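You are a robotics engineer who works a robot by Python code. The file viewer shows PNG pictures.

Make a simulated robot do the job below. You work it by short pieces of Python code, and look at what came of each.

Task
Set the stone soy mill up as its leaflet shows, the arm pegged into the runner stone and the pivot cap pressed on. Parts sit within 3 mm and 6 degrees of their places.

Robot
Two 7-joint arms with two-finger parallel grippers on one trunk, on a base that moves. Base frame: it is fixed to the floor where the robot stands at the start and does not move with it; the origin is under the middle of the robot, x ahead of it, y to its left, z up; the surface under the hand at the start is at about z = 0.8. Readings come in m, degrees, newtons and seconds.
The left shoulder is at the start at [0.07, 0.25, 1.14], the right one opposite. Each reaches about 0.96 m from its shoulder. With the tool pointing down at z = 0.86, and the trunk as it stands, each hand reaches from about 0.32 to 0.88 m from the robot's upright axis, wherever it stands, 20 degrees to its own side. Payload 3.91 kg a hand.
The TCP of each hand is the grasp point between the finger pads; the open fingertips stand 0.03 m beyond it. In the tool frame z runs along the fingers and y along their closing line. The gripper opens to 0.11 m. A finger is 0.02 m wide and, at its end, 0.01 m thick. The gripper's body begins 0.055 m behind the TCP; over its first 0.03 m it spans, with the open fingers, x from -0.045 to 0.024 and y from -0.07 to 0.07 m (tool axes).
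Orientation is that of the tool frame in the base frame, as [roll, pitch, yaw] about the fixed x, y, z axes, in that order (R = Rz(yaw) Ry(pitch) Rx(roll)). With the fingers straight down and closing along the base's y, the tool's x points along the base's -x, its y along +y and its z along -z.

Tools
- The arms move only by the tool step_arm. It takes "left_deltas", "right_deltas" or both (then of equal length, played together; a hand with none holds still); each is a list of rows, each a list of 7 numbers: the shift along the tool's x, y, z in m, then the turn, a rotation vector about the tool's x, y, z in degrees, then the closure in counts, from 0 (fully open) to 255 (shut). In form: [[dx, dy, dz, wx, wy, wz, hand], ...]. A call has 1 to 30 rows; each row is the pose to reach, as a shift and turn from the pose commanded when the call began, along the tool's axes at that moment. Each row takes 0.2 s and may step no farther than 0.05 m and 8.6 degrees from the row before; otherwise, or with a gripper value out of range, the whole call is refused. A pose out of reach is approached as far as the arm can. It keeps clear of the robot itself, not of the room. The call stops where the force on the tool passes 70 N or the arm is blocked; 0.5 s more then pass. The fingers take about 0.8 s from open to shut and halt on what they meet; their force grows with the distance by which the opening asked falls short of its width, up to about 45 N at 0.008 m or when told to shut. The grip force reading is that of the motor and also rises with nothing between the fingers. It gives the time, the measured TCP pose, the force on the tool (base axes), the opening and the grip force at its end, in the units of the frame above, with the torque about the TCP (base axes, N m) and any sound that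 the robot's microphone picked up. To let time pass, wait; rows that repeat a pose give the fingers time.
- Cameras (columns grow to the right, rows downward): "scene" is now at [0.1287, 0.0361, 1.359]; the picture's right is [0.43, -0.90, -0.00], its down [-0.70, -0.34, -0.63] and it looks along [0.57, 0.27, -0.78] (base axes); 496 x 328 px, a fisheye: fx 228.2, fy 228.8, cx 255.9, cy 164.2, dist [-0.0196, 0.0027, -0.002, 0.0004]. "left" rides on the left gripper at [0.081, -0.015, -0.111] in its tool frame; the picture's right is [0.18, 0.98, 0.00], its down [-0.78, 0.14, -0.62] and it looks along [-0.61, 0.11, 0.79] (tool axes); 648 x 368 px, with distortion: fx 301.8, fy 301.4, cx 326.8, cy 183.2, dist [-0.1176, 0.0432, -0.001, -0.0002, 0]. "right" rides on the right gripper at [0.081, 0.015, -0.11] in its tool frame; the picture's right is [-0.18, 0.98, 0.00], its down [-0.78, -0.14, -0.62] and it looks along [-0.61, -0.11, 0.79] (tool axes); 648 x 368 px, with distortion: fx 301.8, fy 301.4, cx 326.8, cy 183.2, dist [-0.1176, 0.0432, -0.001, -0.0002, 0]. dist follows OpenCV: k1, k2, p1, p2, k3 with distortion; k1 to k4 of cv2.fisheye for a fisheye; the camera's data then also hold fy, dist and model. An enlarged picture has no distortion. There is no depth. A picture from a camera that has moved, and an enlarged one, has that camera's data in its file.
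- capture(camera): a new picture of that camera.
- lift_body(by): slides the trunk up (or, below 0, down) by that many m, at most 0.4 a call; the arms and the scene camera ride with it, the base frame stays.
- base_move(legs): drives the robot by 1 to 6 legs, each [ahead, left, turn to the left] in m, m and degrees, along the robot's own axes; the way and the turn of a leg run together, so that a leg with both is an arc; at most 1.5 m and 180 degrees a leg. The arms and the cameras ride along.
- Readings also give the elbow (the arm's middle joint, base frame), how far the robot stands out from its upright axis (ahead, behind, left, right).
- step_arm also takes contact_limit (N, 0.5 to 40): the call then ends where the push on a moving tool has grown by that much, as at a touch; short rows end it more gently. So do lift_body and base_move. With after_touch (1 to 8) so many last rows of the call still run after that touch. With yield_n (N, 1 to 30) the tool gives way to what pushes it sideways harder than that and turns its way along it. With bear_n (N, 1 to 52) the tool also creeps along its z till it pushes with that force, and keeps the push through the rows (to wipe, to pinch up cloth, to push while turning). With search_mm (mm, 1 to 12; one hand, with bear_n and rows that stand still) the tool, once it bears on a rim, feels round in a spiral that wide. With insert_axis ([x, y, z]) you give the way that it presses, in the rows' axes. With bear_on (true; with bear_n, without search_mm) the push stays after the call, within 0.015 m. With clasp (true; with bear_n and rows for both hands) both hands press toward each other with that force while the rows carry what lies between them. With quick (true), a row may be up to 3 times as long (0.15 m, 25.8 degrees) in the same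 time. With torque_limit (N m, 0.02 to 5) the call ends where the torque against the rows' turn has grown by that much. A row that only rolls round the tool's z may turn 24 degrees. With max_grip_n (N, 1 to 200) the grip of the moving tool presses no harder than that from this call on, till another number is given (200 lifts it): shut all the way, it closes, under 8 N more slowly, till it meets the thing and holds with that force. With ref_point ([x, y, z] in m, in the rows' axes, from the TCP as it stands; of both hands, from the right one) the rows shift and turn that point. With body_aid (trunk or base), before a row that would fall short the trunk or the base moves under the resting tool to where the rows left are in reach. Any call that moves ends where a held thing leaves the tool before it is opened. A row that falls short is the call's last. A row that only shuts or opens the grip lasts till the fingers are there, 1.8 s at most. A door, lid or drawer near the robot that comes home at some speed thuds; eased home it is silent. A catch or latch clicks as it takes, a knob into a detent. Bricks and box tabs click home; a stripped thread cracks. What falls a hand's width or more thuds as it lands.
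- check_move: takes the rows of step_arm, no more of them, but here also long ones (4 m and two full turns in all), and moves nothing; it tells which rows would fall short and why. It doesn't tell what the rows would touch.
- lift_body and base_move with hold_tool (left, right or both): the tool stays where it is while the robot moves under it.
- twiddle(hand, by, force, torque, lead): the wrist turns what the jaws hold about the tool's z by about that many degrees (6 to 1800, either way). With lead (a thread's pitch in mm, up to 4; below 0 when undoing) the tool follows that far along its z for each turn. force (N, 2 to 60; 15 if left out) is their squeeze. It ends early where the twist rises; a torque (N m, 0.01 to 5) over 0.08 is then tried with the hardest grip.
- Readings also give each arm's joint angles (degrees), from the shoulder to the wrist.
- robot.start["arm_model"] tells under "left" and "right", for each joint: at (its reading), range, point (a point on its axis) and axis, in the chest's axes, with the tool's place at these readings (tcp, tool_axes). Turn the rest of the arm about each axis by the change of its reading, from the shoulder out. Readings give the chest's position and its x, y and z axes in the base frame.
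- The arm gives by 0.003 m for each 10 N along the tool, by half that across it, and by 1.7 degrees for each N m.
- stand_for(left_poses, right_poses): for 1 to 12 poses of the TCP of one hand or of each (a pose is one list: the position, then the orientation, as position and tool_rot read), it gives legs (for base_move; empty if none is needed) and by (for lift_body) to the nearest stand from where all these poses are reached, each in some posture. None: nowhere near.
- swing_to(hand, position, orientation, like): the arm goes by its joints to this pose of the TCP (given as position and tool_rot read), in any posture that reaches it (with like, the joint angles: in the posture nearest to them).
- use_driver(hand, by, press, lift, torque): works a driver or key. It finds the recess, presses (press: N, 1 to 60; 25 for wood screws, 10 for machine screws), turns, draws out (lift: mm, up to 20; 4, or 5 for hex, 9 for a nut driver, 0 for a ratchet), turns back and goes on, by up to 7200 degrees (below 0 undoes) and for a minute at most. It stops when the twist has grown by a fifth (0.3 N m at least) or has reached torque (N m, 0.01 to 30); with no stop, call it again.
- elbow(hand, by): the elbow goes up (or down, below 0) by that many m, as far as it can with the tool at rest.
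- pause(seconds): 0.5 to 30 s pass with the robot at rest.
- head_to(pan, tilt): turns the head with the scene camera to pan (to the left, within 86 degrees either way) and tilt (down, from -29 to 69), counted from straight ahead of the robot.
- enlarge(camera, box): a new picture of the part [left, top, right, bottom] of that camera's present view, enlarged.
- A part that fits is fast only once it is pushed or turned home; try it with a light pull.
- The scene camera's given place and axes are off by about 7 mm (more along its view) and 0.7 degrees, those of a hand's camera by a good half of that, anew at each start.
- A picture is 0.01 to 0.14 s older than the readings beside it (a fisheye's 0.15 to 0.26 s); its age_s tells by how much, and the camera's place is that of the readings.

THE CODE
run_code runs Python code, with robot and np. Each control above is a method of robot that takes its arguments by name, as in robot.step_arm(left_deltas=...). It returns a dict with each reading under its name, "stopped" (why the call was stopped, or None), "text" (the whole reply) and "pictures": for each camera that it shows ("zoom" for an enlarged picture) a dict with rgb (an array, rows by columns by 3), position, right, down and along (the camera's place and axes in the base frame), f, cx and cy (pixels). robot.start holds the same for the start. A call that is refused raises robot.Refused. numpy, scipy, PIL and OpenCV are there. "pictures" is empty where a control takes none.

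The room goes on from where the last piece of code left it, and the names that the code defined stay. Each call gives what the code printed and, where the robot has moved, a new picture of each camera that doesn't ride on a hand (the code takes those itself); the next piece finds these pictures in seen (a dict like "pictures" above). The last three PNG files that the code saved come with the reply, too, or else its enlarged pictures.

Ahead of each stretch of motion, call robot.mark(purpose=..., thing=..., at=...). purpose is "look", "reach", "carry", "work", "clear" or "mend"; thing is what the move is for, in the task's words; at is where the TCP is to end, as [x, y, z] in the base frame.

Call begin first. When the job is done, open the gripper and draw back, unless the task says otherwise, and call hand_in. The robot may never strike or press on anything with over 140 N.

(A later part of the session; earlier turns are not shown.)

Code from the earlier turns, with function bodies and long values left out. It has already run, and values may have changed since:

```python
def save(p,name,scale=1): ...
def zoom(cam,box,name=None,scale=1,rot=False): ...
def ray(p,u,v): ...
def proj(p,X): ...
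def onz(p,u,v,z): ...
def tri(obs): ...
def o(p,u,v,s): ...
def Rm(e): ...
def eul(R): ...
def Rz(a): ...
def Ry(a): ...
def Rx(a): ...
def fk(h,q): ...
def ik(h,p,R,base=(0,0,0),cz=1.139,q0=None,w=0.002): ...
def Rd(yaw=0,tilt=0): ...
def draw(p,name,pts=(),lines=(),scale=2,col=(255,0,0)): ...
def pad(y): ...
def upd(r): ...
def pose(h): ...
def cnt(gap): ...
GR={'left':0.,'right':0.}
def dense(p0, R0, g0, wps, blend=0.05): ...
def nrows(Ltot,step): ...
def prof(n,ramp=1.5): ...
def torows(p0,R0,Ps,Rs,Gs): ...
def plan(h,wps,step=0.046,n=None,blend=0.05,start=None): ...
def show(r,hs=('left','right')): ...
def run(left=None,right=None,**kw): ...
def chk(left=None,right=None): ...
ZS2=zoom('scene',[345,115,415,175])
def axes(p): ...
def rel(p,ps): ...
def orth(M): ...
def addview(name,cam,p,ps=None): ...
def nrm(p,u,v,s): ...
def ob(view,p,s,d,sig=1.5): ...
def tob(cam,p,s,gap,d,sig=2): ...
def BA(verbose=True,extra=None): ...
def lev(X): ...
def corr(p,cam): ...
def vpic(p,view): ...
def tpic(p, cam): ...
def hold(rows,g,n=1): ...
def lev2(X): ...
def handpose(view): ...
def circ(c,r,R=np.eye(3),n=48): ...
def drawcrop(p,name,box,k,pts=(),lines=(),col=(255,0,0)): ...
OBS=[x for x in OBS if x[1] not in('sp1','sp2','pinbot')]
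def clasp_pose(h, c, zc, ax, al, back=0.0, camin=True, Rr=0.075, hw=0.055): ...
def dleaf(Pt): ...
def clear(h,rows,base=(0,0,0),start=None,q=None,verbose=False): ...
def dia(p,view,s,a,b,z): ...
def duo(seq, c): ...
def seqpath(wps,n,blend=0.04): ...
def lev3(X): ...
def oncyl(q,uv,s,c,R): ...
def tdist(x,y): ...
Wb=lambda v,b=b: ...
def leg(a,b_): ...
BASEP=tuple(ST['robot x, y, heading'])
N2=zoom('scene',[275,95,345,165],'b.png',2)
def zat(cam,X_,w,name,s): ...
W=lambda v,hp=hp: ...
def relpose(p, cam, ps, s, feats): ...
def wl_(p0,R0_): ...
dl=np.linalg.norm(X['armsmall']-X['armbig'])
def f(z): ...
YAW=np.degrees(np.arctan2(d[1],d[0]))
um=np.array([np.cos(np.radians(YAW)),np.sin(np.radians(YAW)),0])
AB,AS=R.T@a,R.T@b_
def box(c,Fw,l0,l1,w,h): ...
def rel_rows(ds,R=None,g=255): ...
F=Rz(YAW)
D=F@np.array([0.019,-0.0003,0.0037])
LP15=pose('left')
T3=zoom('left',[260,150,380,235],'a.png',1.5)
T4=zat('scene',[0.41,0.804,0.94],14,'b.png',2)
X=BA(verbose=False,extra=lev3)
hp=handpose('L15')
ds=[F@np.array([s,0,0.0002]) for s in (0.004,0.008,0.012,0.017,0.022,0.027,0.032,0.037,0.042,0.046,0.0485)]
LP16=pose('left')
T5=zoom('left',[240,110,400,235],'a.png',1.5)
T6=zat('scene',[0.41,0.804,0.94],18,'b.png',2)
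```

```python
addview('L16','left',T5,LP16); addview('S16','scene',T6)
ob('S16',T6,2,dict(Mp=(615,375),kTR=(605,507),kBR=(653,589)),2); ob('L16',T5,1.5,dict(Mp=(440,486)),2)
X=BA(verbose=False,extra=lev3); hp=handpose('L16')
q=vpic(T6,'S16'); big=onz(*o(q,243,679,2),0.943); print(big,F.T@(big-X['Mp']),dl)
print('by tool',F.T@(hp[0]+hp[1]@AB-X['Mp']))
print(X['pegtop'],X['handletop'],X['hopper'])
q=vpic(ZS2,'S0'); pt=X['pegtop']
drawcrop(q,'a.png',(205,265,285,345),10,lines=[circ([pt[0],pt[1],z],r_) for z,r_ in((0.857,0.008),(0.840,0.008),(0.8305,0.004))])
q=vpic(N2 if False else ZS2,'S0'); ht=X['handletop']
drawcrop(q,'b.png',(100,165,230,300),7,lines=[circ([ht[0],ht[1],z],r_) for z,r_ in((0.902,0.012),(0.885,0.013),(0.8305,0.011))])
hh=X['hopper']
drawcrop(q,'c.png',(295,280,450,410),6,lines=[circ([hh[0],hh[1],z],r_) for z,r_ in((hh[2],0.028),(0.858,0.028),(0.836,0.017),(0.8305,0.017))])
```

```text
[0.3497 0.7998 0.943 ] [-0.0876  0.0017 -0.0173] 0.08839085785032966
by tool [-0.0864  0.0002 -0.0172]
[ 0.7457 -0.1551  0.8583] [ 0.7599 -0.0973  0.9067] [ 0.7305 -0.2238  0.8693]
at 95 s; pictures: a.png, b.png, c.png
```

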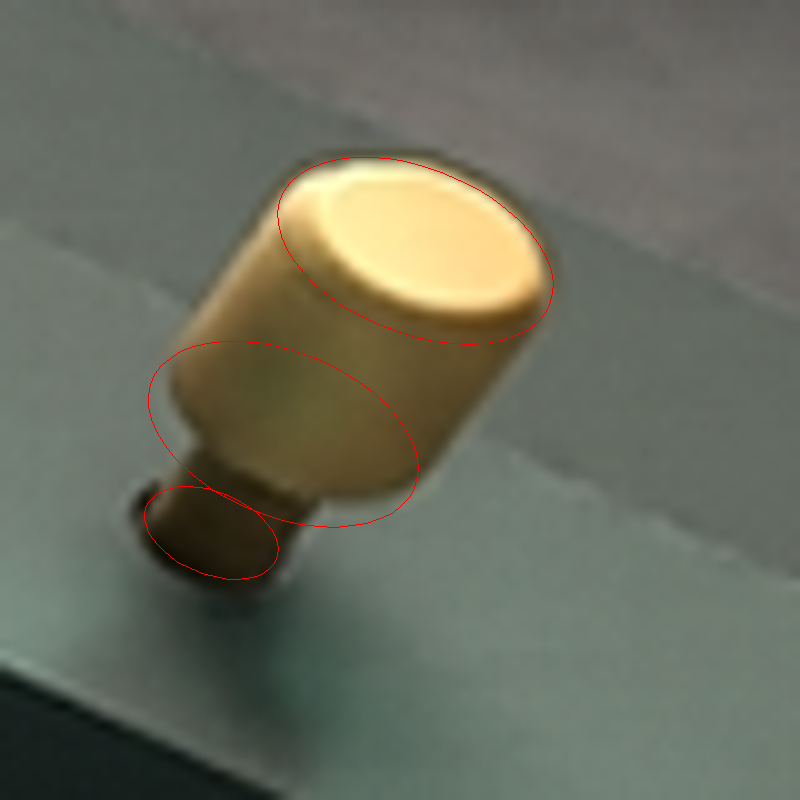

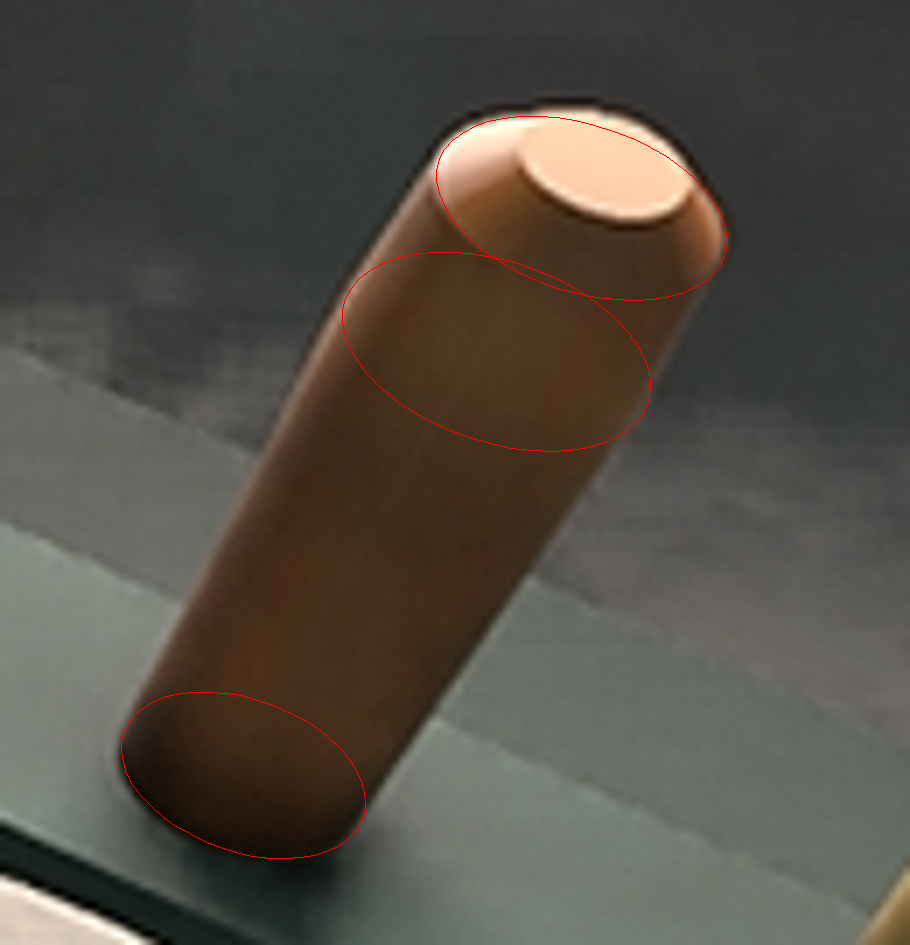

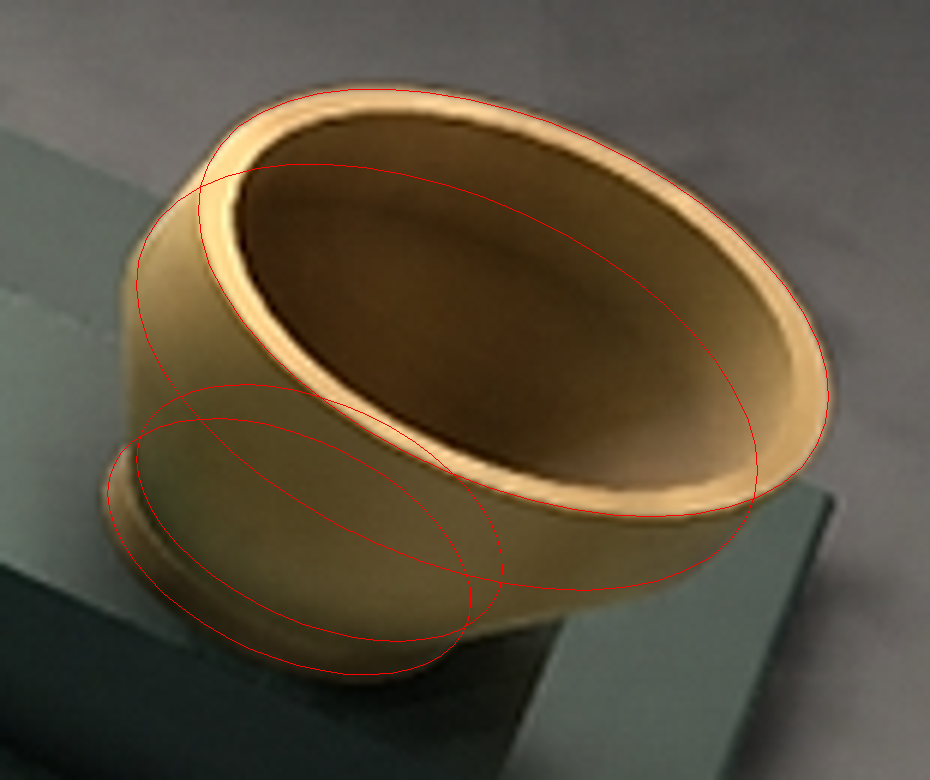

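```python
PEG=X['pegtop'].copy()
def wl_(p0,R0_): return [(p0+[-0.012,0,0.055],R0_),([0.42,0.6,1.02],Rd(8,12),cnt(0.034)),([0.52,0.28,1.02],Rd(0,0)),([0.66,-0.09,0.975],Rd(-13)),([PEG[0]-0.004,PEG[1],0.94],),([PEG[0],PEG[1],0.905],)]
g_=GR['left']; GR['left']=cnt(0.04); rows=plan('left',wl_(*pose('left'))); GR['left']=g_
print(len(rows),clear('left',rows,BASEP)); t_=robot.check_move(left_deltas=rows)['text']; print(t_)
if t_.startswith('every') and len(rows)<=30:
    robot.mark(purpose='clear',thing='arm',at=[0.367,0.8,1.01])
    r=run(left=rel_rows([-um*0.001],g=round(cnt(0.04))))
    robot.mark(purpose='reach',thing='peg',at=[float(PEG[0]),float(PEG[1]),0.876])
    r=run(left=plan('left',wl_(*pose('left'))))
    LP17=pose('left'); U1=zoom('left',[220,20,430,200],'a.png',1.5); U2=zat('scene',[0.42,0.804,0.945],22,'b.png',2)
```

```text
27 (array([0.0633, 0.0878]), array([ 83.,   8., -83.,  55.,  81., -91.,  47.]))
every row is in reach
t 95.6 stopped: None
  left [0.3814, 0.7996, 0.9533] [179.6, 30.2, -175.2] F [-0.4, 0.0, 0.0] T [0.02, -0.01, 0.01] gap 0.0397 0.1 q [101.2, 133.0, -93.4, 88.0, 95.8, -67.4, -28.4] el [-0.0174, 0.5809, 1.0937]
  # left joints allow a turn about the tool's z of: [140.0, -200.0]
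  # stops so far: 1
t 102.0 stopped: None
  left [0.7448, -0.1541, 0.9101] [-179.8, 0.0, 167.2] F [-0.1, -0.4, -0.6] T [0.0, -0.01, -0.01] gap 0.0339 0.0 q [81.8, 7.8, -79.8, 56.1, 78.1, -92.4, 48.2] el [0.5461, 0.1619, 1.0883]
  # left joints allow a turn about the tool's z of: [220.0, -120.0]
  # stops so far: 1
at 102 s; pictures: scene, a.png, b.png
```

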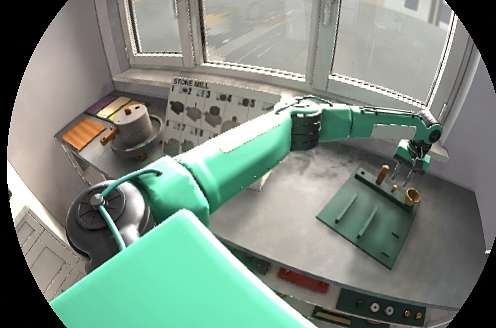

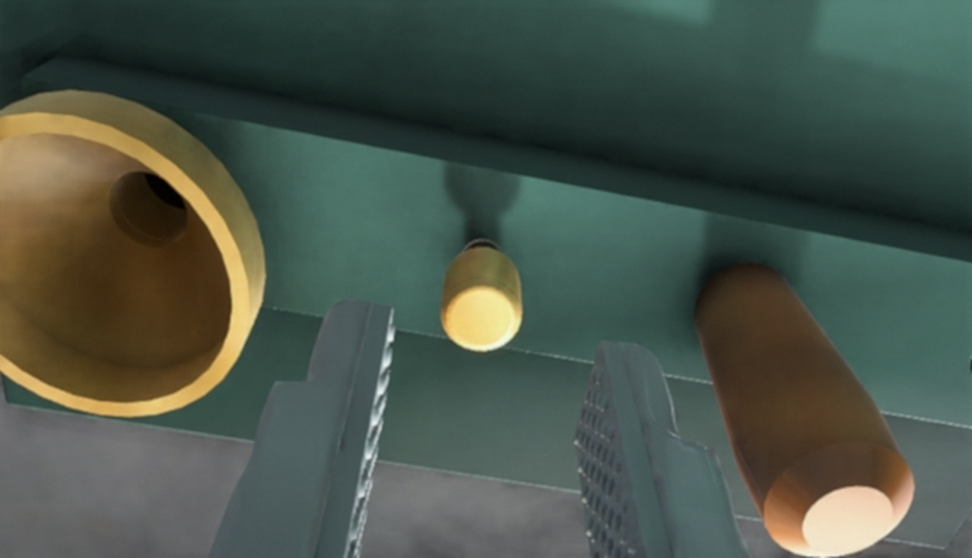

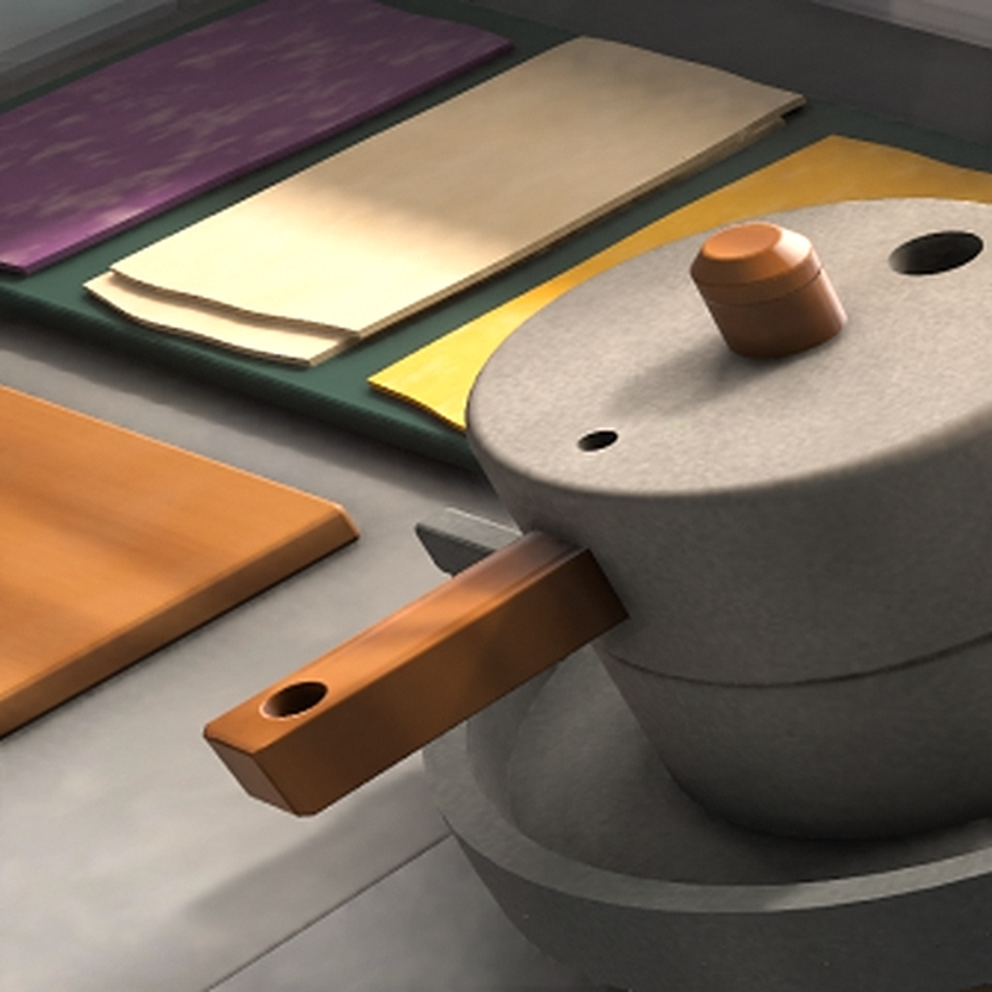

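```python
addview('L17','left',U1,LP17); ob('L17',U1,1.5,dict(pegtop=(481,318),handletop=(848,521)),2)
X=BA(verbose=False,extra=lev3); hp=handpose('L17'); PEG=X['pegtop'].copy(); print(hp[0],PEG,X['handletop'])
r=run(left=hold(plan('left',[([PEG[0],PEG[1],0.8755],Rd(-13))],n=3,start=hp),255))
LP18=pose('left'); U3=zoom('left',[270,80,390,190],'a.png',1.5); U4=zat('scene',[0.7457,-0.155,0.86],18,'b.png',2)
```

```text
[ 0.7451 -0.1538  0.9103] [ 0.7456 -0.1552  0.8582] [ 0.7597 -0.0972  0.9068]
t 103.9 stopped: None
  left [0.7467, -0.1548, 0.8754] [-179.9, -0.1, 166.7] F [-0.1, 0.7, 0.8] T [0.02, -0.04, -0.01] gap 0.0142 44.9 q [79.6, 6.9, -81.5, 53.8, 77.4, -89.4, 46.6] el [0.5426, 0.1577, 1.0767]
  # left joints allow a turn about the tool's z of: [210.0, -130.0]
  # stops so far: 1
at 104 s; pictures: scene, a.png, b.png
```

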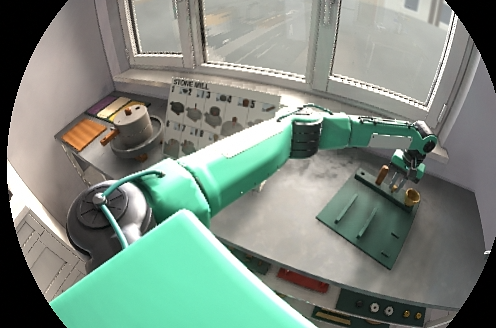

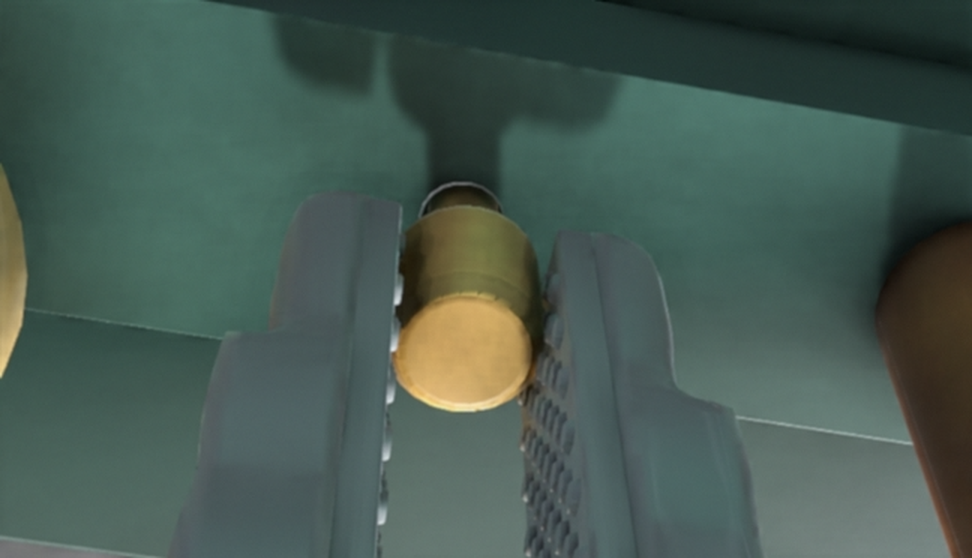

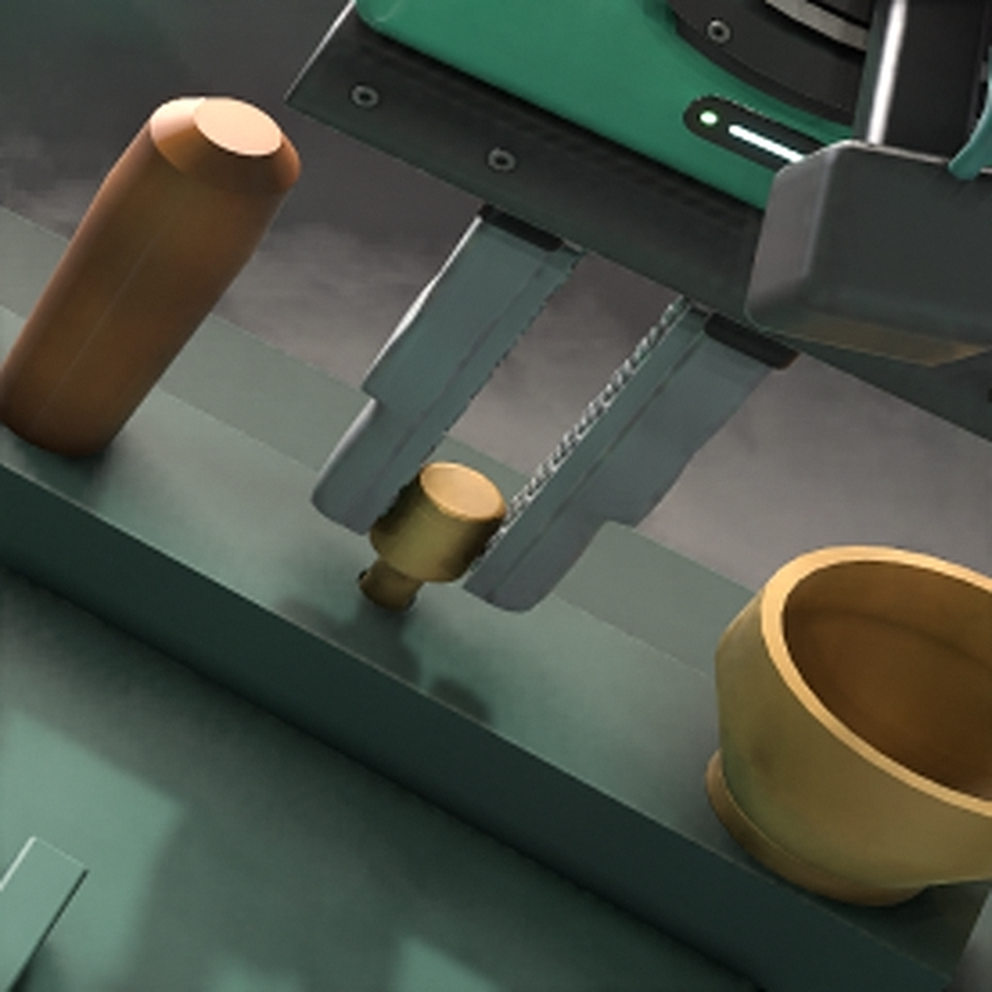

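```python
p0,R0_=pose('left'); MP=X['Mp'].copy()
PT=onz(*o(tpic(U3,'left'),463,353,1.5),0.8754-PEG[2]); print('peg top in tool',PT)
rows=plan('left',[(p0+[0,0,0.085],R0_),([0.64,-0.06,1.02],Rd(-10)),([0.51,0.3,1.05],Rd(0)),([0.455,0.62,1.055],Rd(5)),([MP[0],MP[1]-0.002,1.05],Rd(5))],blend=0.045)
print(len(rows),clear('left',rows,BASEP)); t_=robot.check_move(left_deltas=rows)['text']; print(t_)
if t_.startswith('every'):
    robot.mark(purpose='carry',thing='peg',at=[float(MP[0]),float(MP[1]),0.994])
    r=run(left=rows)
    LP19=pose('left'); V1=zoom('left',[270,60,390,175],'a.png',1.5); V2=zat('scene',[0.437,0.805,0.98],18,'b.png',2); V3=zoom('left',[230,0,430,200],'c.png',1.5)
```

```text
peg top in tool [ 0.0011 -0.0002  0.0172]
27 (array([0.0854, 0.0932]), array([  83.,  111.,  -71.,   69.,   88., -102.,  -23.]))
every row is in reach
t 110.4 stopped: None
  left [0.4352, 0.8021, 1.0508] [179.8, -0.2, -175.0] F [-0.8, 0.4, -0.5] T [-0.02, 0.02, -0.02] gap 0.0142 45.0 q [81.4, 112.0, -71.3, 71.6, 89.4, -101.0, -21.0] el [0.1149, 0.6218, 1.1678]
  # left joints allow a turn about the tool's z of: [150.0, -190.0]
  # stops so far: 1
at 110 s; pictures: scene, a.png, b.png, c.png
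```

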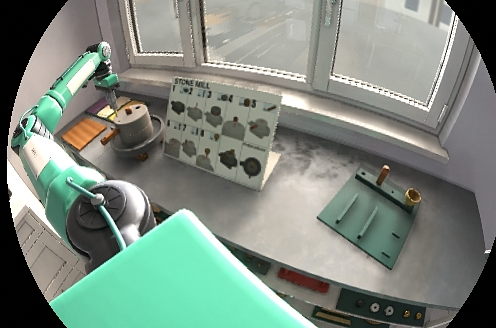

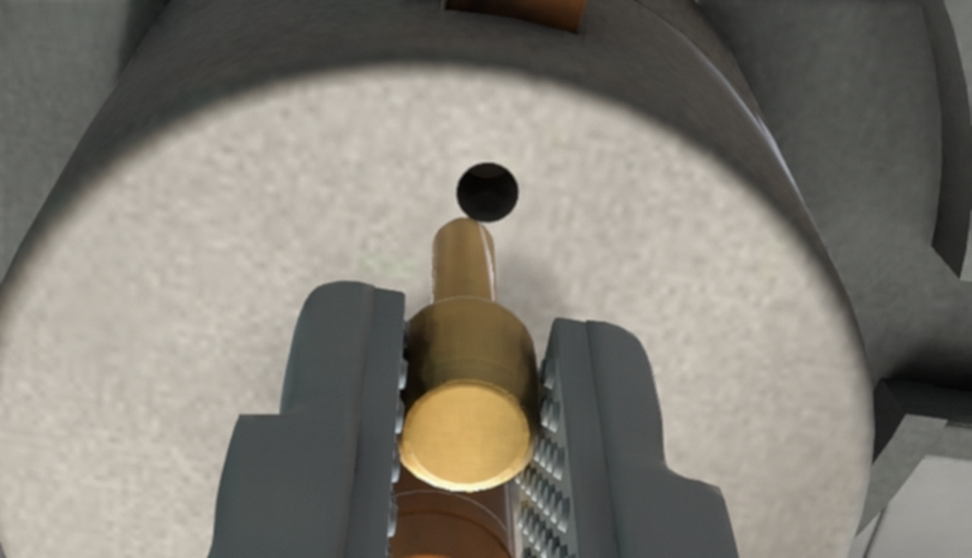

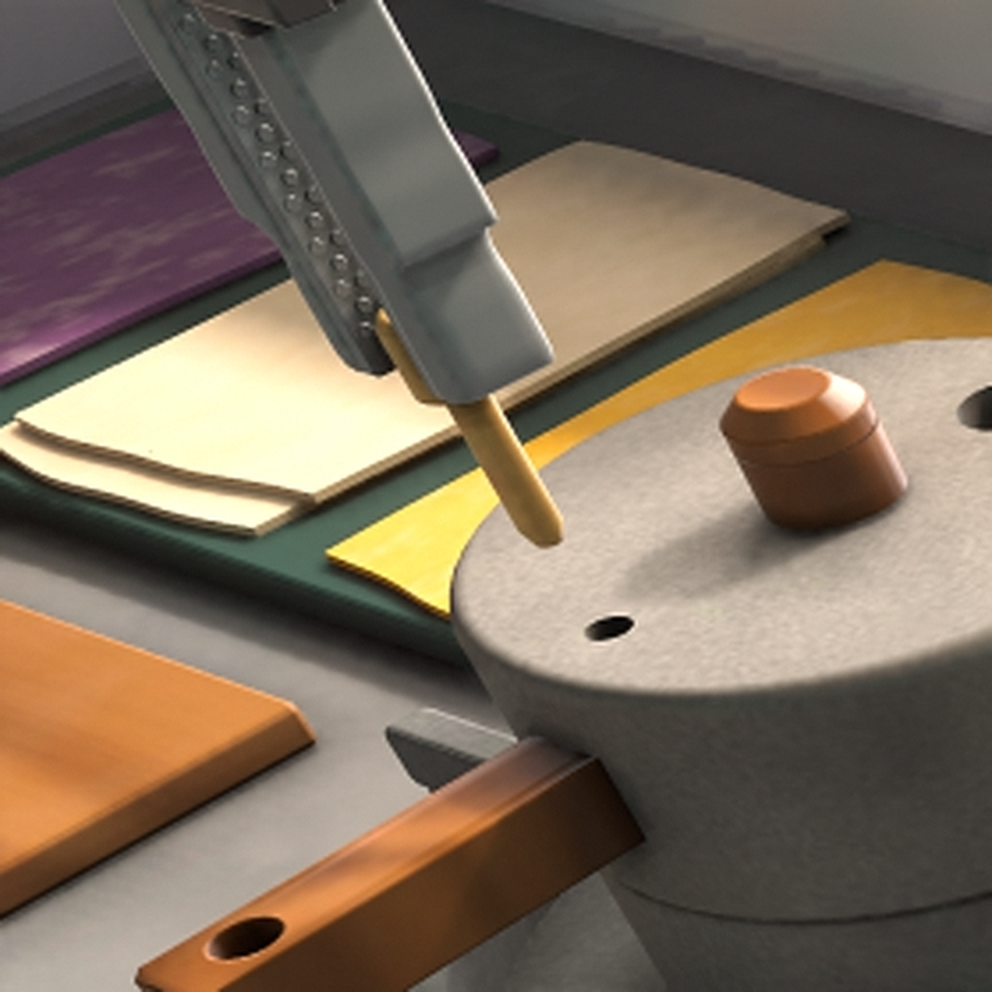

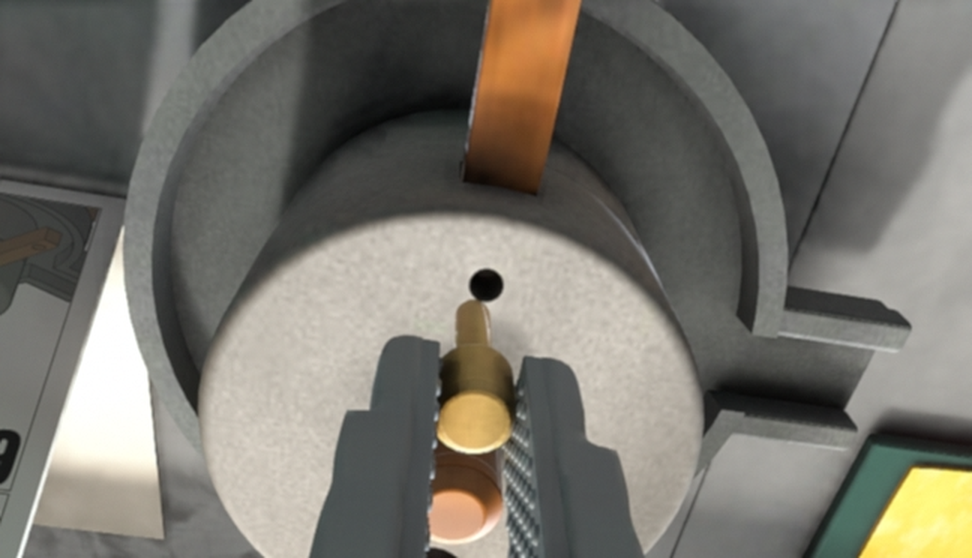

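```python
addview('L19','left',V1,LP19); addview('S19','scene',V2)
OBS=[(v,(k+'2' if (v in('S16','L16') and k in('Mp','kTR','kBR')) else k),xy,s) for v,k,xy,s in OBS]
ob('L19',V1,1.5,dict(Mp2=(487.5,192),kTL2=(578,32))); ob('S19',V2,2,dict(Mp2=(610,628),kTR2=(598,755),kBR2=(646,839),Mcap=(784,388)),2)
ob('L19',V3,1.5,dict(Mcap=(456,513),kTR2=(461,181)),3)
X=BA(verbose=False,extra=lambda X:lev3(X)+[(X['Mp2'][2]-X['Mp'][2])/0.0002]); hp=handpose('L19'); print(hp[0],eul(hp[1]),X['Mp2'],X['Mp'],X['Mcap'])
print('hole in tool',hp[1].T@(X['Mp2']-hp[0]))
W=lambda v,hp=hp: hp[0]+hp[1]@np.array(v)
ls=[circ(W([0.001,0,z]),r_,hp[1]) for z,r_ in((0.033,0.0074),(0.045,0.004),(0.064,0.004),(0.068,0.002))]
drawcrop(vpic(V2,'S19'),'a.png',(180,170,340,330),6,lines=ls,pts=[X['Mp2']])
drawcrop(vpic(V1,'L19'),'b.png',(250,90,380,240),6,lines=ls,pts=[X['Mp2']])
```

```text
[0.435  0.8016 1.0504] [ 179.77     -0.1761 -174.9216] [0.4364 0.8057 0.9604] [0.4371 0.8058 0.9604] [0.4919 0.8121 0.9855]
hole in tool [-0.0021  0.0036  0.09  ]
at 110 s; pictures: a.png, b.png
```

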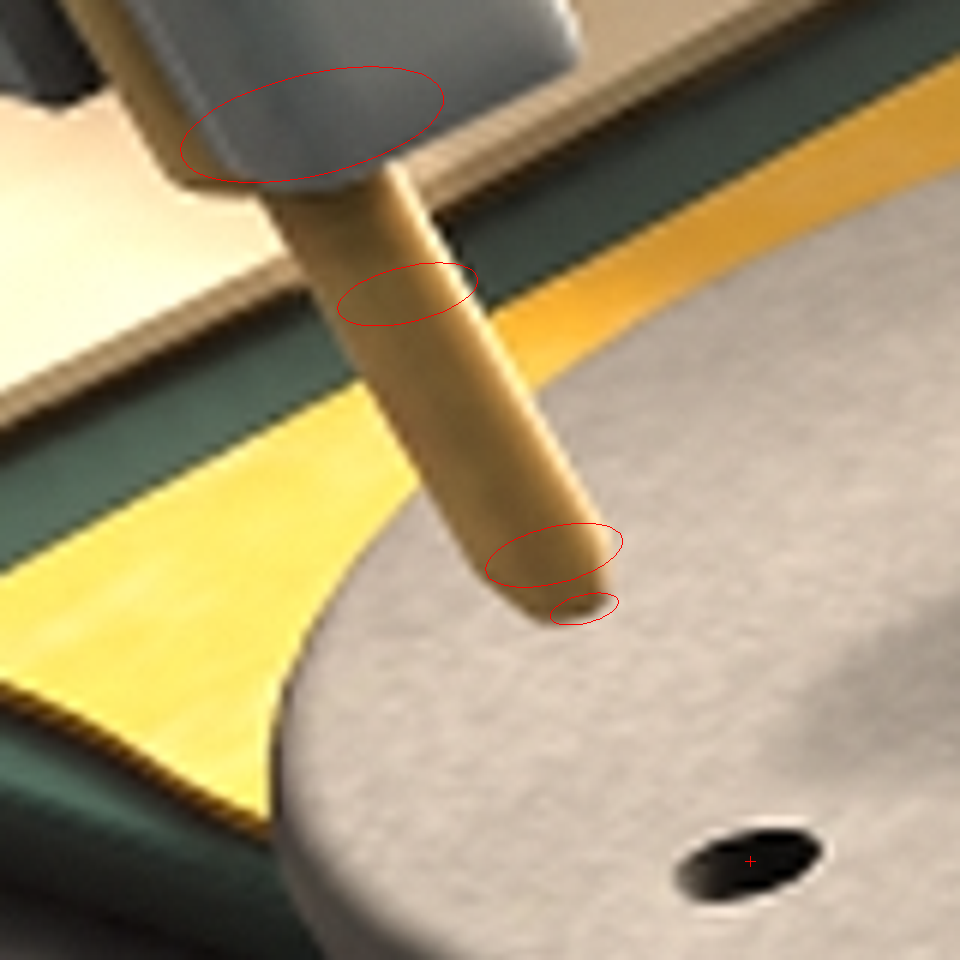

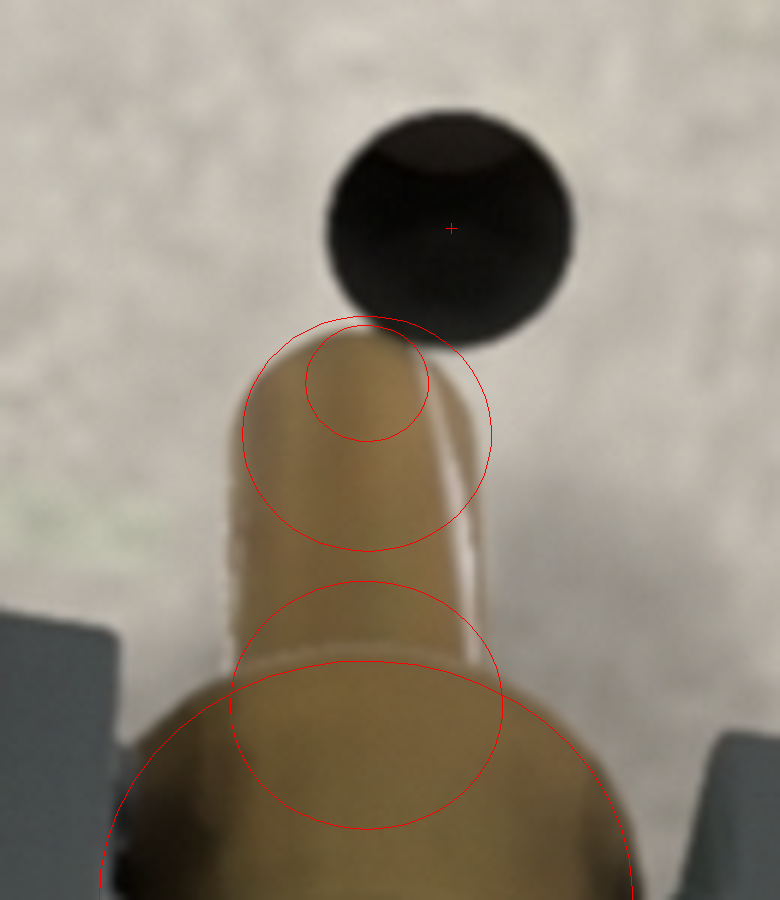

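```python
D=np.array([-0.0036,0.004,0.0195])
r=run(left=[list(map(float,D*s))+[0,0,0,255] for s in (0.4,0.85,1)])
LP20=pose('left'); V4=zoom('left',[270,60,390,175],'a.png',1.5); V5=zat('scene',[0.437,0.805,0.97],18,'b.png',2)
```

```text
t 111.4 stopped: None
  left [0.4391, 0.8053, 1.0301] [179.9, -0.2, -175.0] F [0.5, 0.1, 0.0] T [0.01, 0.05, 0.0] gap 0.0142 44.9 q [81.5, 111.6, -74.5, 70.8, 90.2, -98.1, -21.5] el [0.1202, 0.6227, 1.1688]
  # left joints allow a turn about the tool's z of: [150.0, -190.0]
  # stops so far: 1
at 111 s; pictures: scene, a.png, b.png
```

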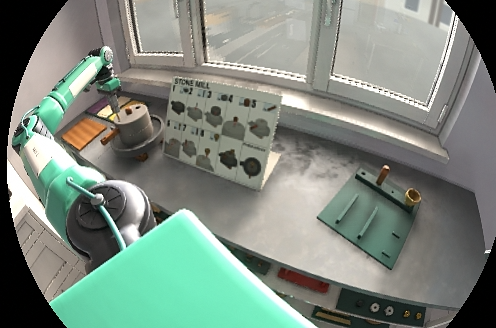

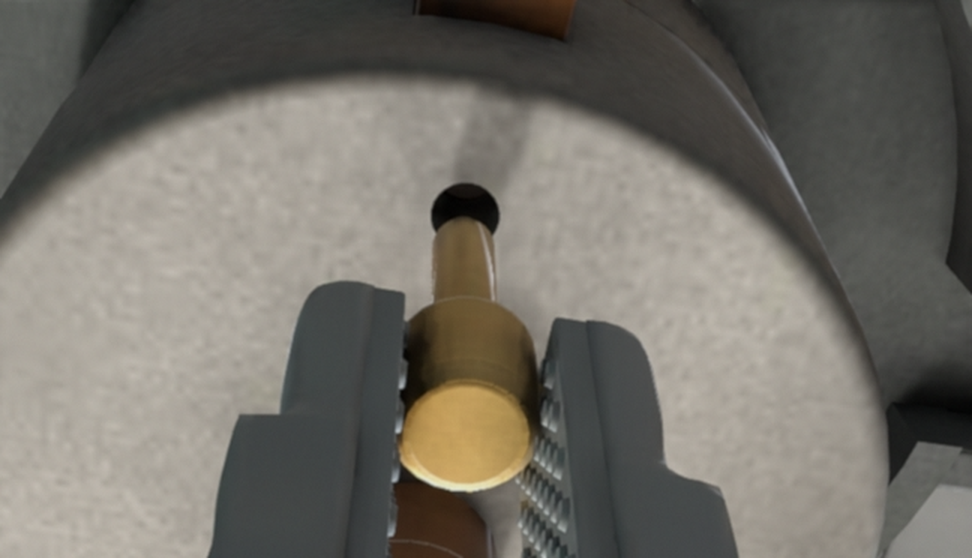

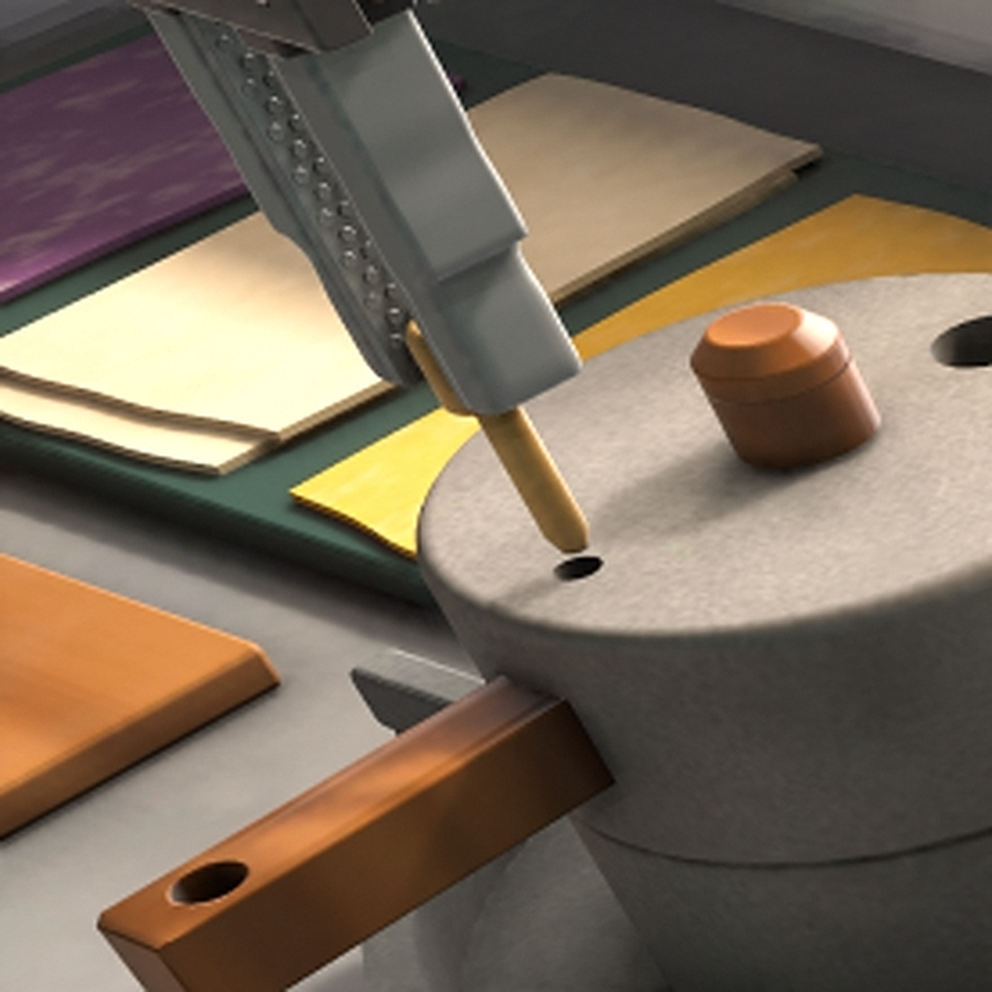

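```python
robot.mark(purpose='work',thing='peg',at=[0.4375,0.8055,0.9935])
rows=[[0.0014,0.0001,z,0,0,0,255] for z in (0.002,0.006,0.011,0.016,0.021,0.026,0.031,0.036,0.040,0.043)]
r=run(left=rows,contact_limit=18)
V6=zoom('left',[270,60,390,175],'a.png',1.5); V7=zat('scene',[0.437,0.805,0.96],18,'b.png',2)
```

```text
t 113.6 stopped: None
  left [0.4371, 0.806, 0.9933] [179.5, 0.2, -174.9] F [0.8, 2.1, 14.1] T [0.03, 0.05, 0.0] gap 0.0142 44.8 q [82.0, 112.4, -80.8, 71.6, 92.2, -92.2, -21.5] el [0.1143, 0.6212, 1.1641]
  # left joints allow a turn about the tool's z of: [150.0, -190.0]
  # stops so far: 1
at 114 s; pictures: scene, a.png, b.png
```

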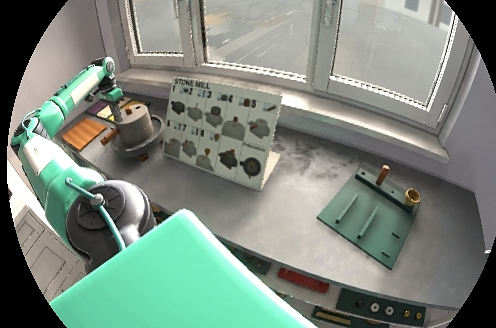

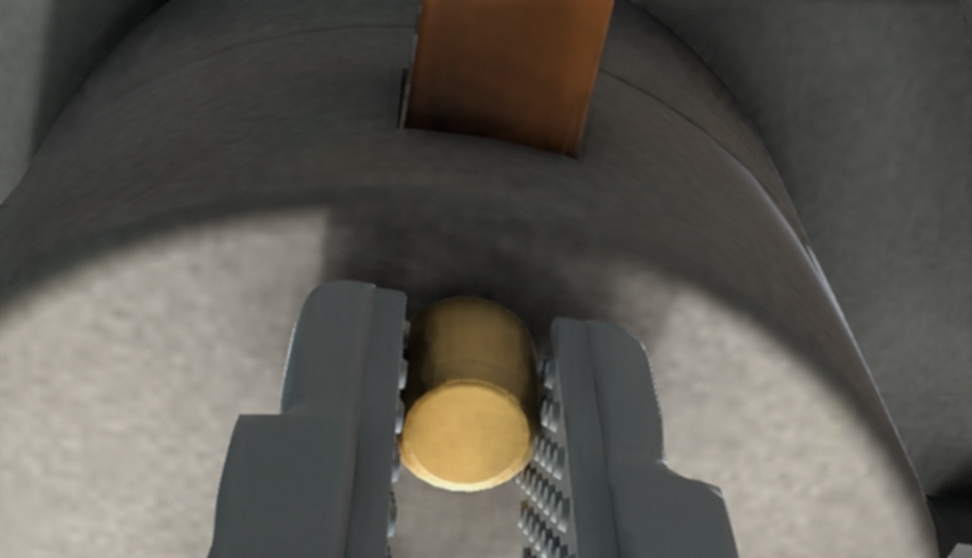

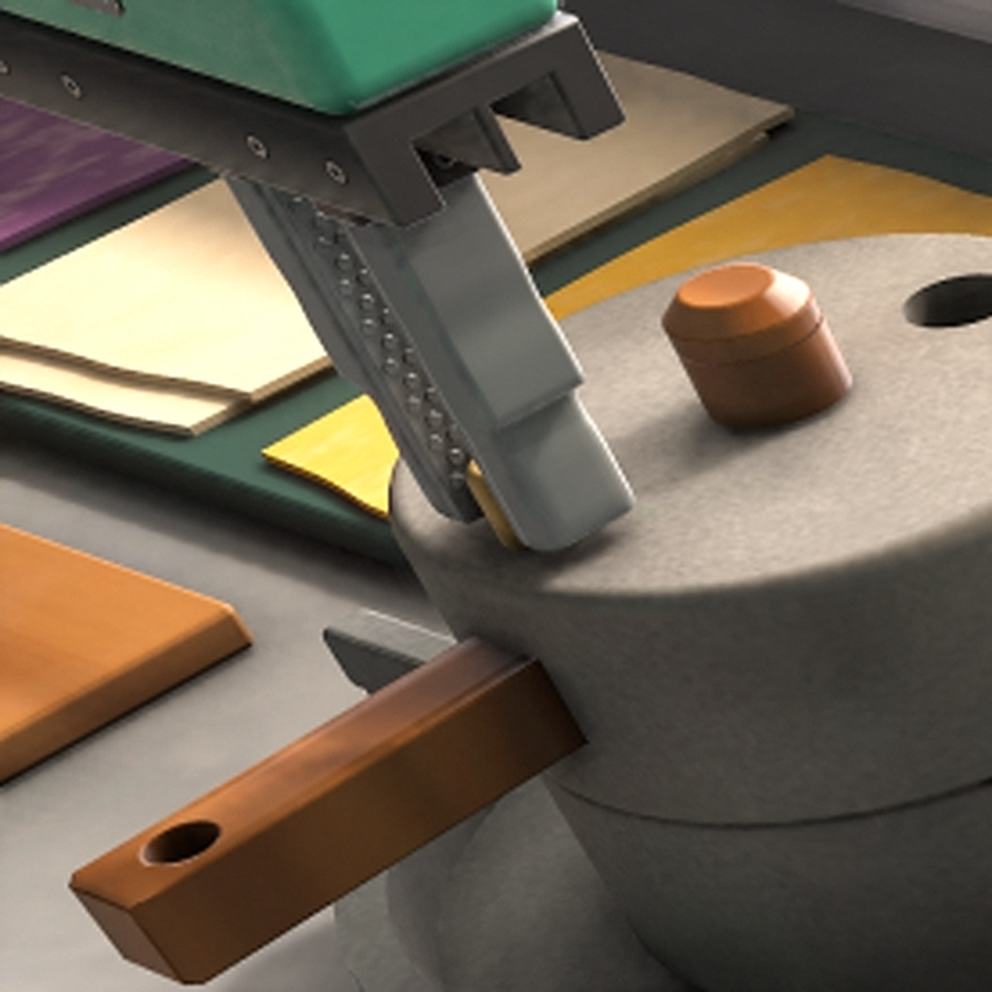

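```python
HT=X['handletop'].copy()
def wl_(p0,R0_): return [(p0+[0,0,0.045],R0_),([0.46,0.6,1.04],Rd(4),cnt(0.05)),([0.53,0.28,1.03],Rd(-4)),([0.70,-0.05,0.99],Rd(-13)),([HT[0]-0.003,HT[1],0.97],),([HT[0],HT[1],0.945],)]
g_=GR['left']; GR['left']=cnt(0.032); rows=plan('left',wl_(*pose('left'))); GR['left']=g_
print(len(rows),clear('left',rows,BASEP)); t_=robot.check_move(left_deltas=rows)['text']; print(t_)
if t_.startswith('every') and len(rows)<=30:
    robot.mark(purpose='clear',thing='peg',at=[0.437,0.806,1.04])
    r=run(left=[[0,0,-0.005,0,0,0,255],[0,0,-0.005,0,0,0,round(cnt(0.032))]])
    robot.mark(purpose='reach',thing='handle',at=[float(HT[0]),float(HT[1]),0.893])
    r=run(left=plan('left',wl_(*pose('left'))))
    LP21=pose('left'); W1=zoom('left',[150,20,410,200],'a.png',1.5); W2=zat('scene',[0.42,0.804,0.955],22,'b.png',2)
```

```text
25 (array([0.0484, 0.0826]), array([ 84.,  15., -80.,  61.,  81., -95.,  46.]))
every row is in reach
t 114.4 stopped: None
  left [0.437, 0.8055, 0.9909] [179.9, 0.1, -175.0] F [-0.4, -0.5, 0.0] T [-0.01, 0.02, 0.03] gap 0.0325 0.0 q [81.9, 112.5, -80.9, 71.9, 92.3, -92.3, -21.4] el [0.1145, 0.6217, 1.1659]
  # left joints allow a turn about the tool's z of: [150.0, -190.0]
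  # stops so far: 1
t 120.6 stopped: None
  left [0.7604, -0.0949, 0.9462] [179.9, 0.1, 167.3] F [-0.4, -0.4, -0.3] T [0.03, -0.01, 0.0] gap 0.0505 0.1 q [83.3, 15.0, -78.4, 61.7, 79.3, -95.4, 46.6] el [0.5494, 0.2126, 1.1056]
  # left joints allow a turn about the tool's z of: [210.0, -130.0]
  # stops so far: 1
at 121 s; pictures: scene, a.png, b.png
```

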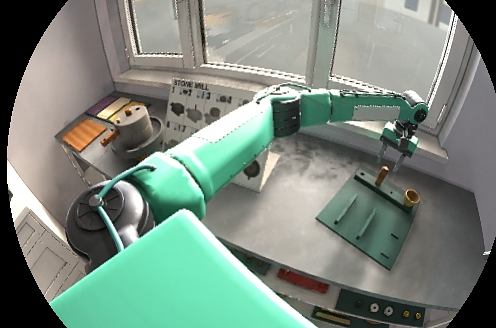

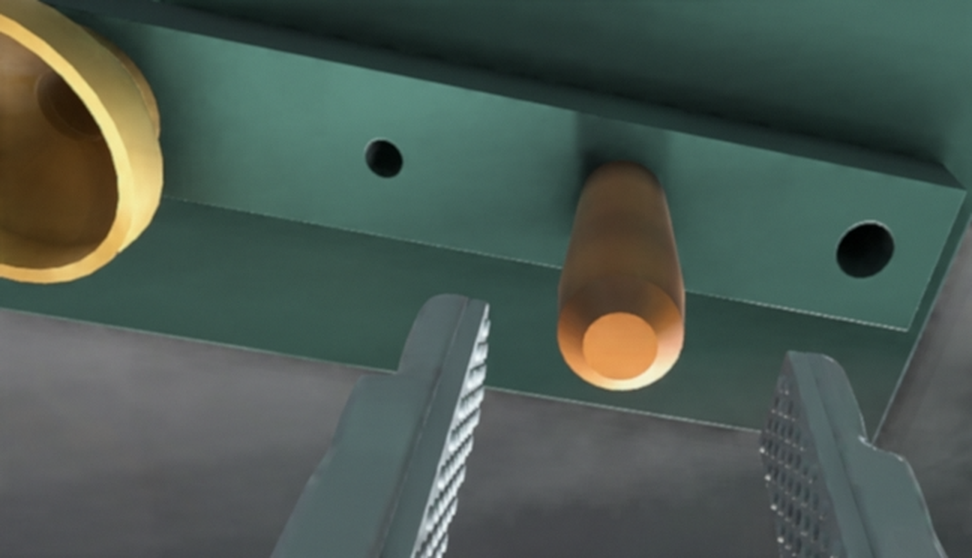

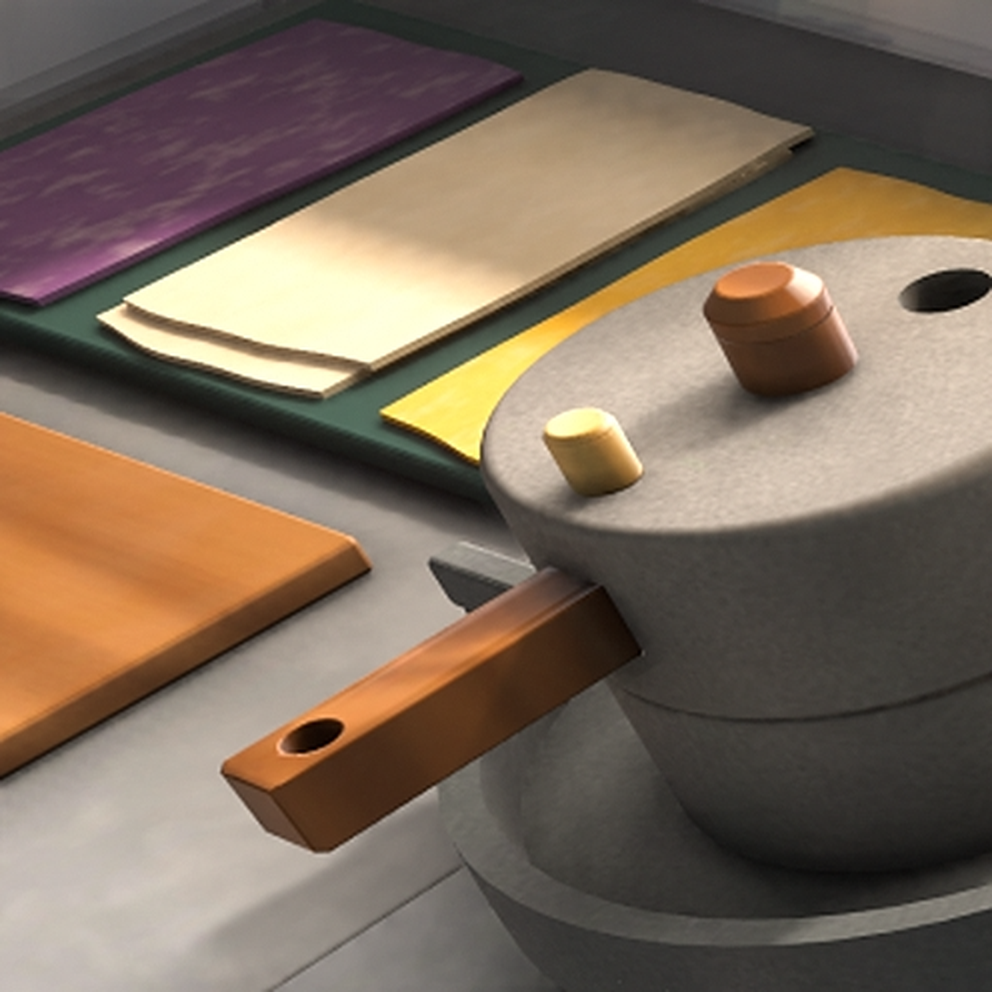

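```python
addview('L21','left',W1,LP21); ob('L21',W1,1.5,dict(handletop=(619.5,345),pinhole=(865,249),rackBL=(908,330)),2)
ex=lambda X:lev3(X)+[(X['Mp2'][2]-X['Mp'][2])/0.0002]
X=BA(verbose=False,extra=ex); hp=handpose('L21'); HT=X['handletop'].copy(); print(hp[0],HT)
r=run(left=hold(plan('left',[([HT[0]-0.0005,HT[1],0.889],Rd(-13))],n=3,start=hp),255))
LP22=pose('left'); W3=zoom('left',[250,50,410,235],'a.png',1.5); W4=zat('scene',[0.76,-0.097,0.87],22,'b.png',2)
```

```text
[ 0.7604 -0.0949  0.9466] [ 0.7597 -0.0971  0.9069]
t 122.2 stopped: None
  left [0.76, -0.0948, 0.8889] [-179.8, -0.4, 167.0] F [-0.1, 0.1, -0.2] T [0.0, -0.03, -0.03] gap 0.0246 45.0 q [78.9, 14.4, -79.1, 60.0, 76.9, -91.6, 45.0] el [0.5456, 0.2072, 1.0786]
  # left joints allow a turn about the tool's z of: [210.0, -130.0]
  # stops so far: 1
at 122 s; pictures: scene, a.png, b.png
```

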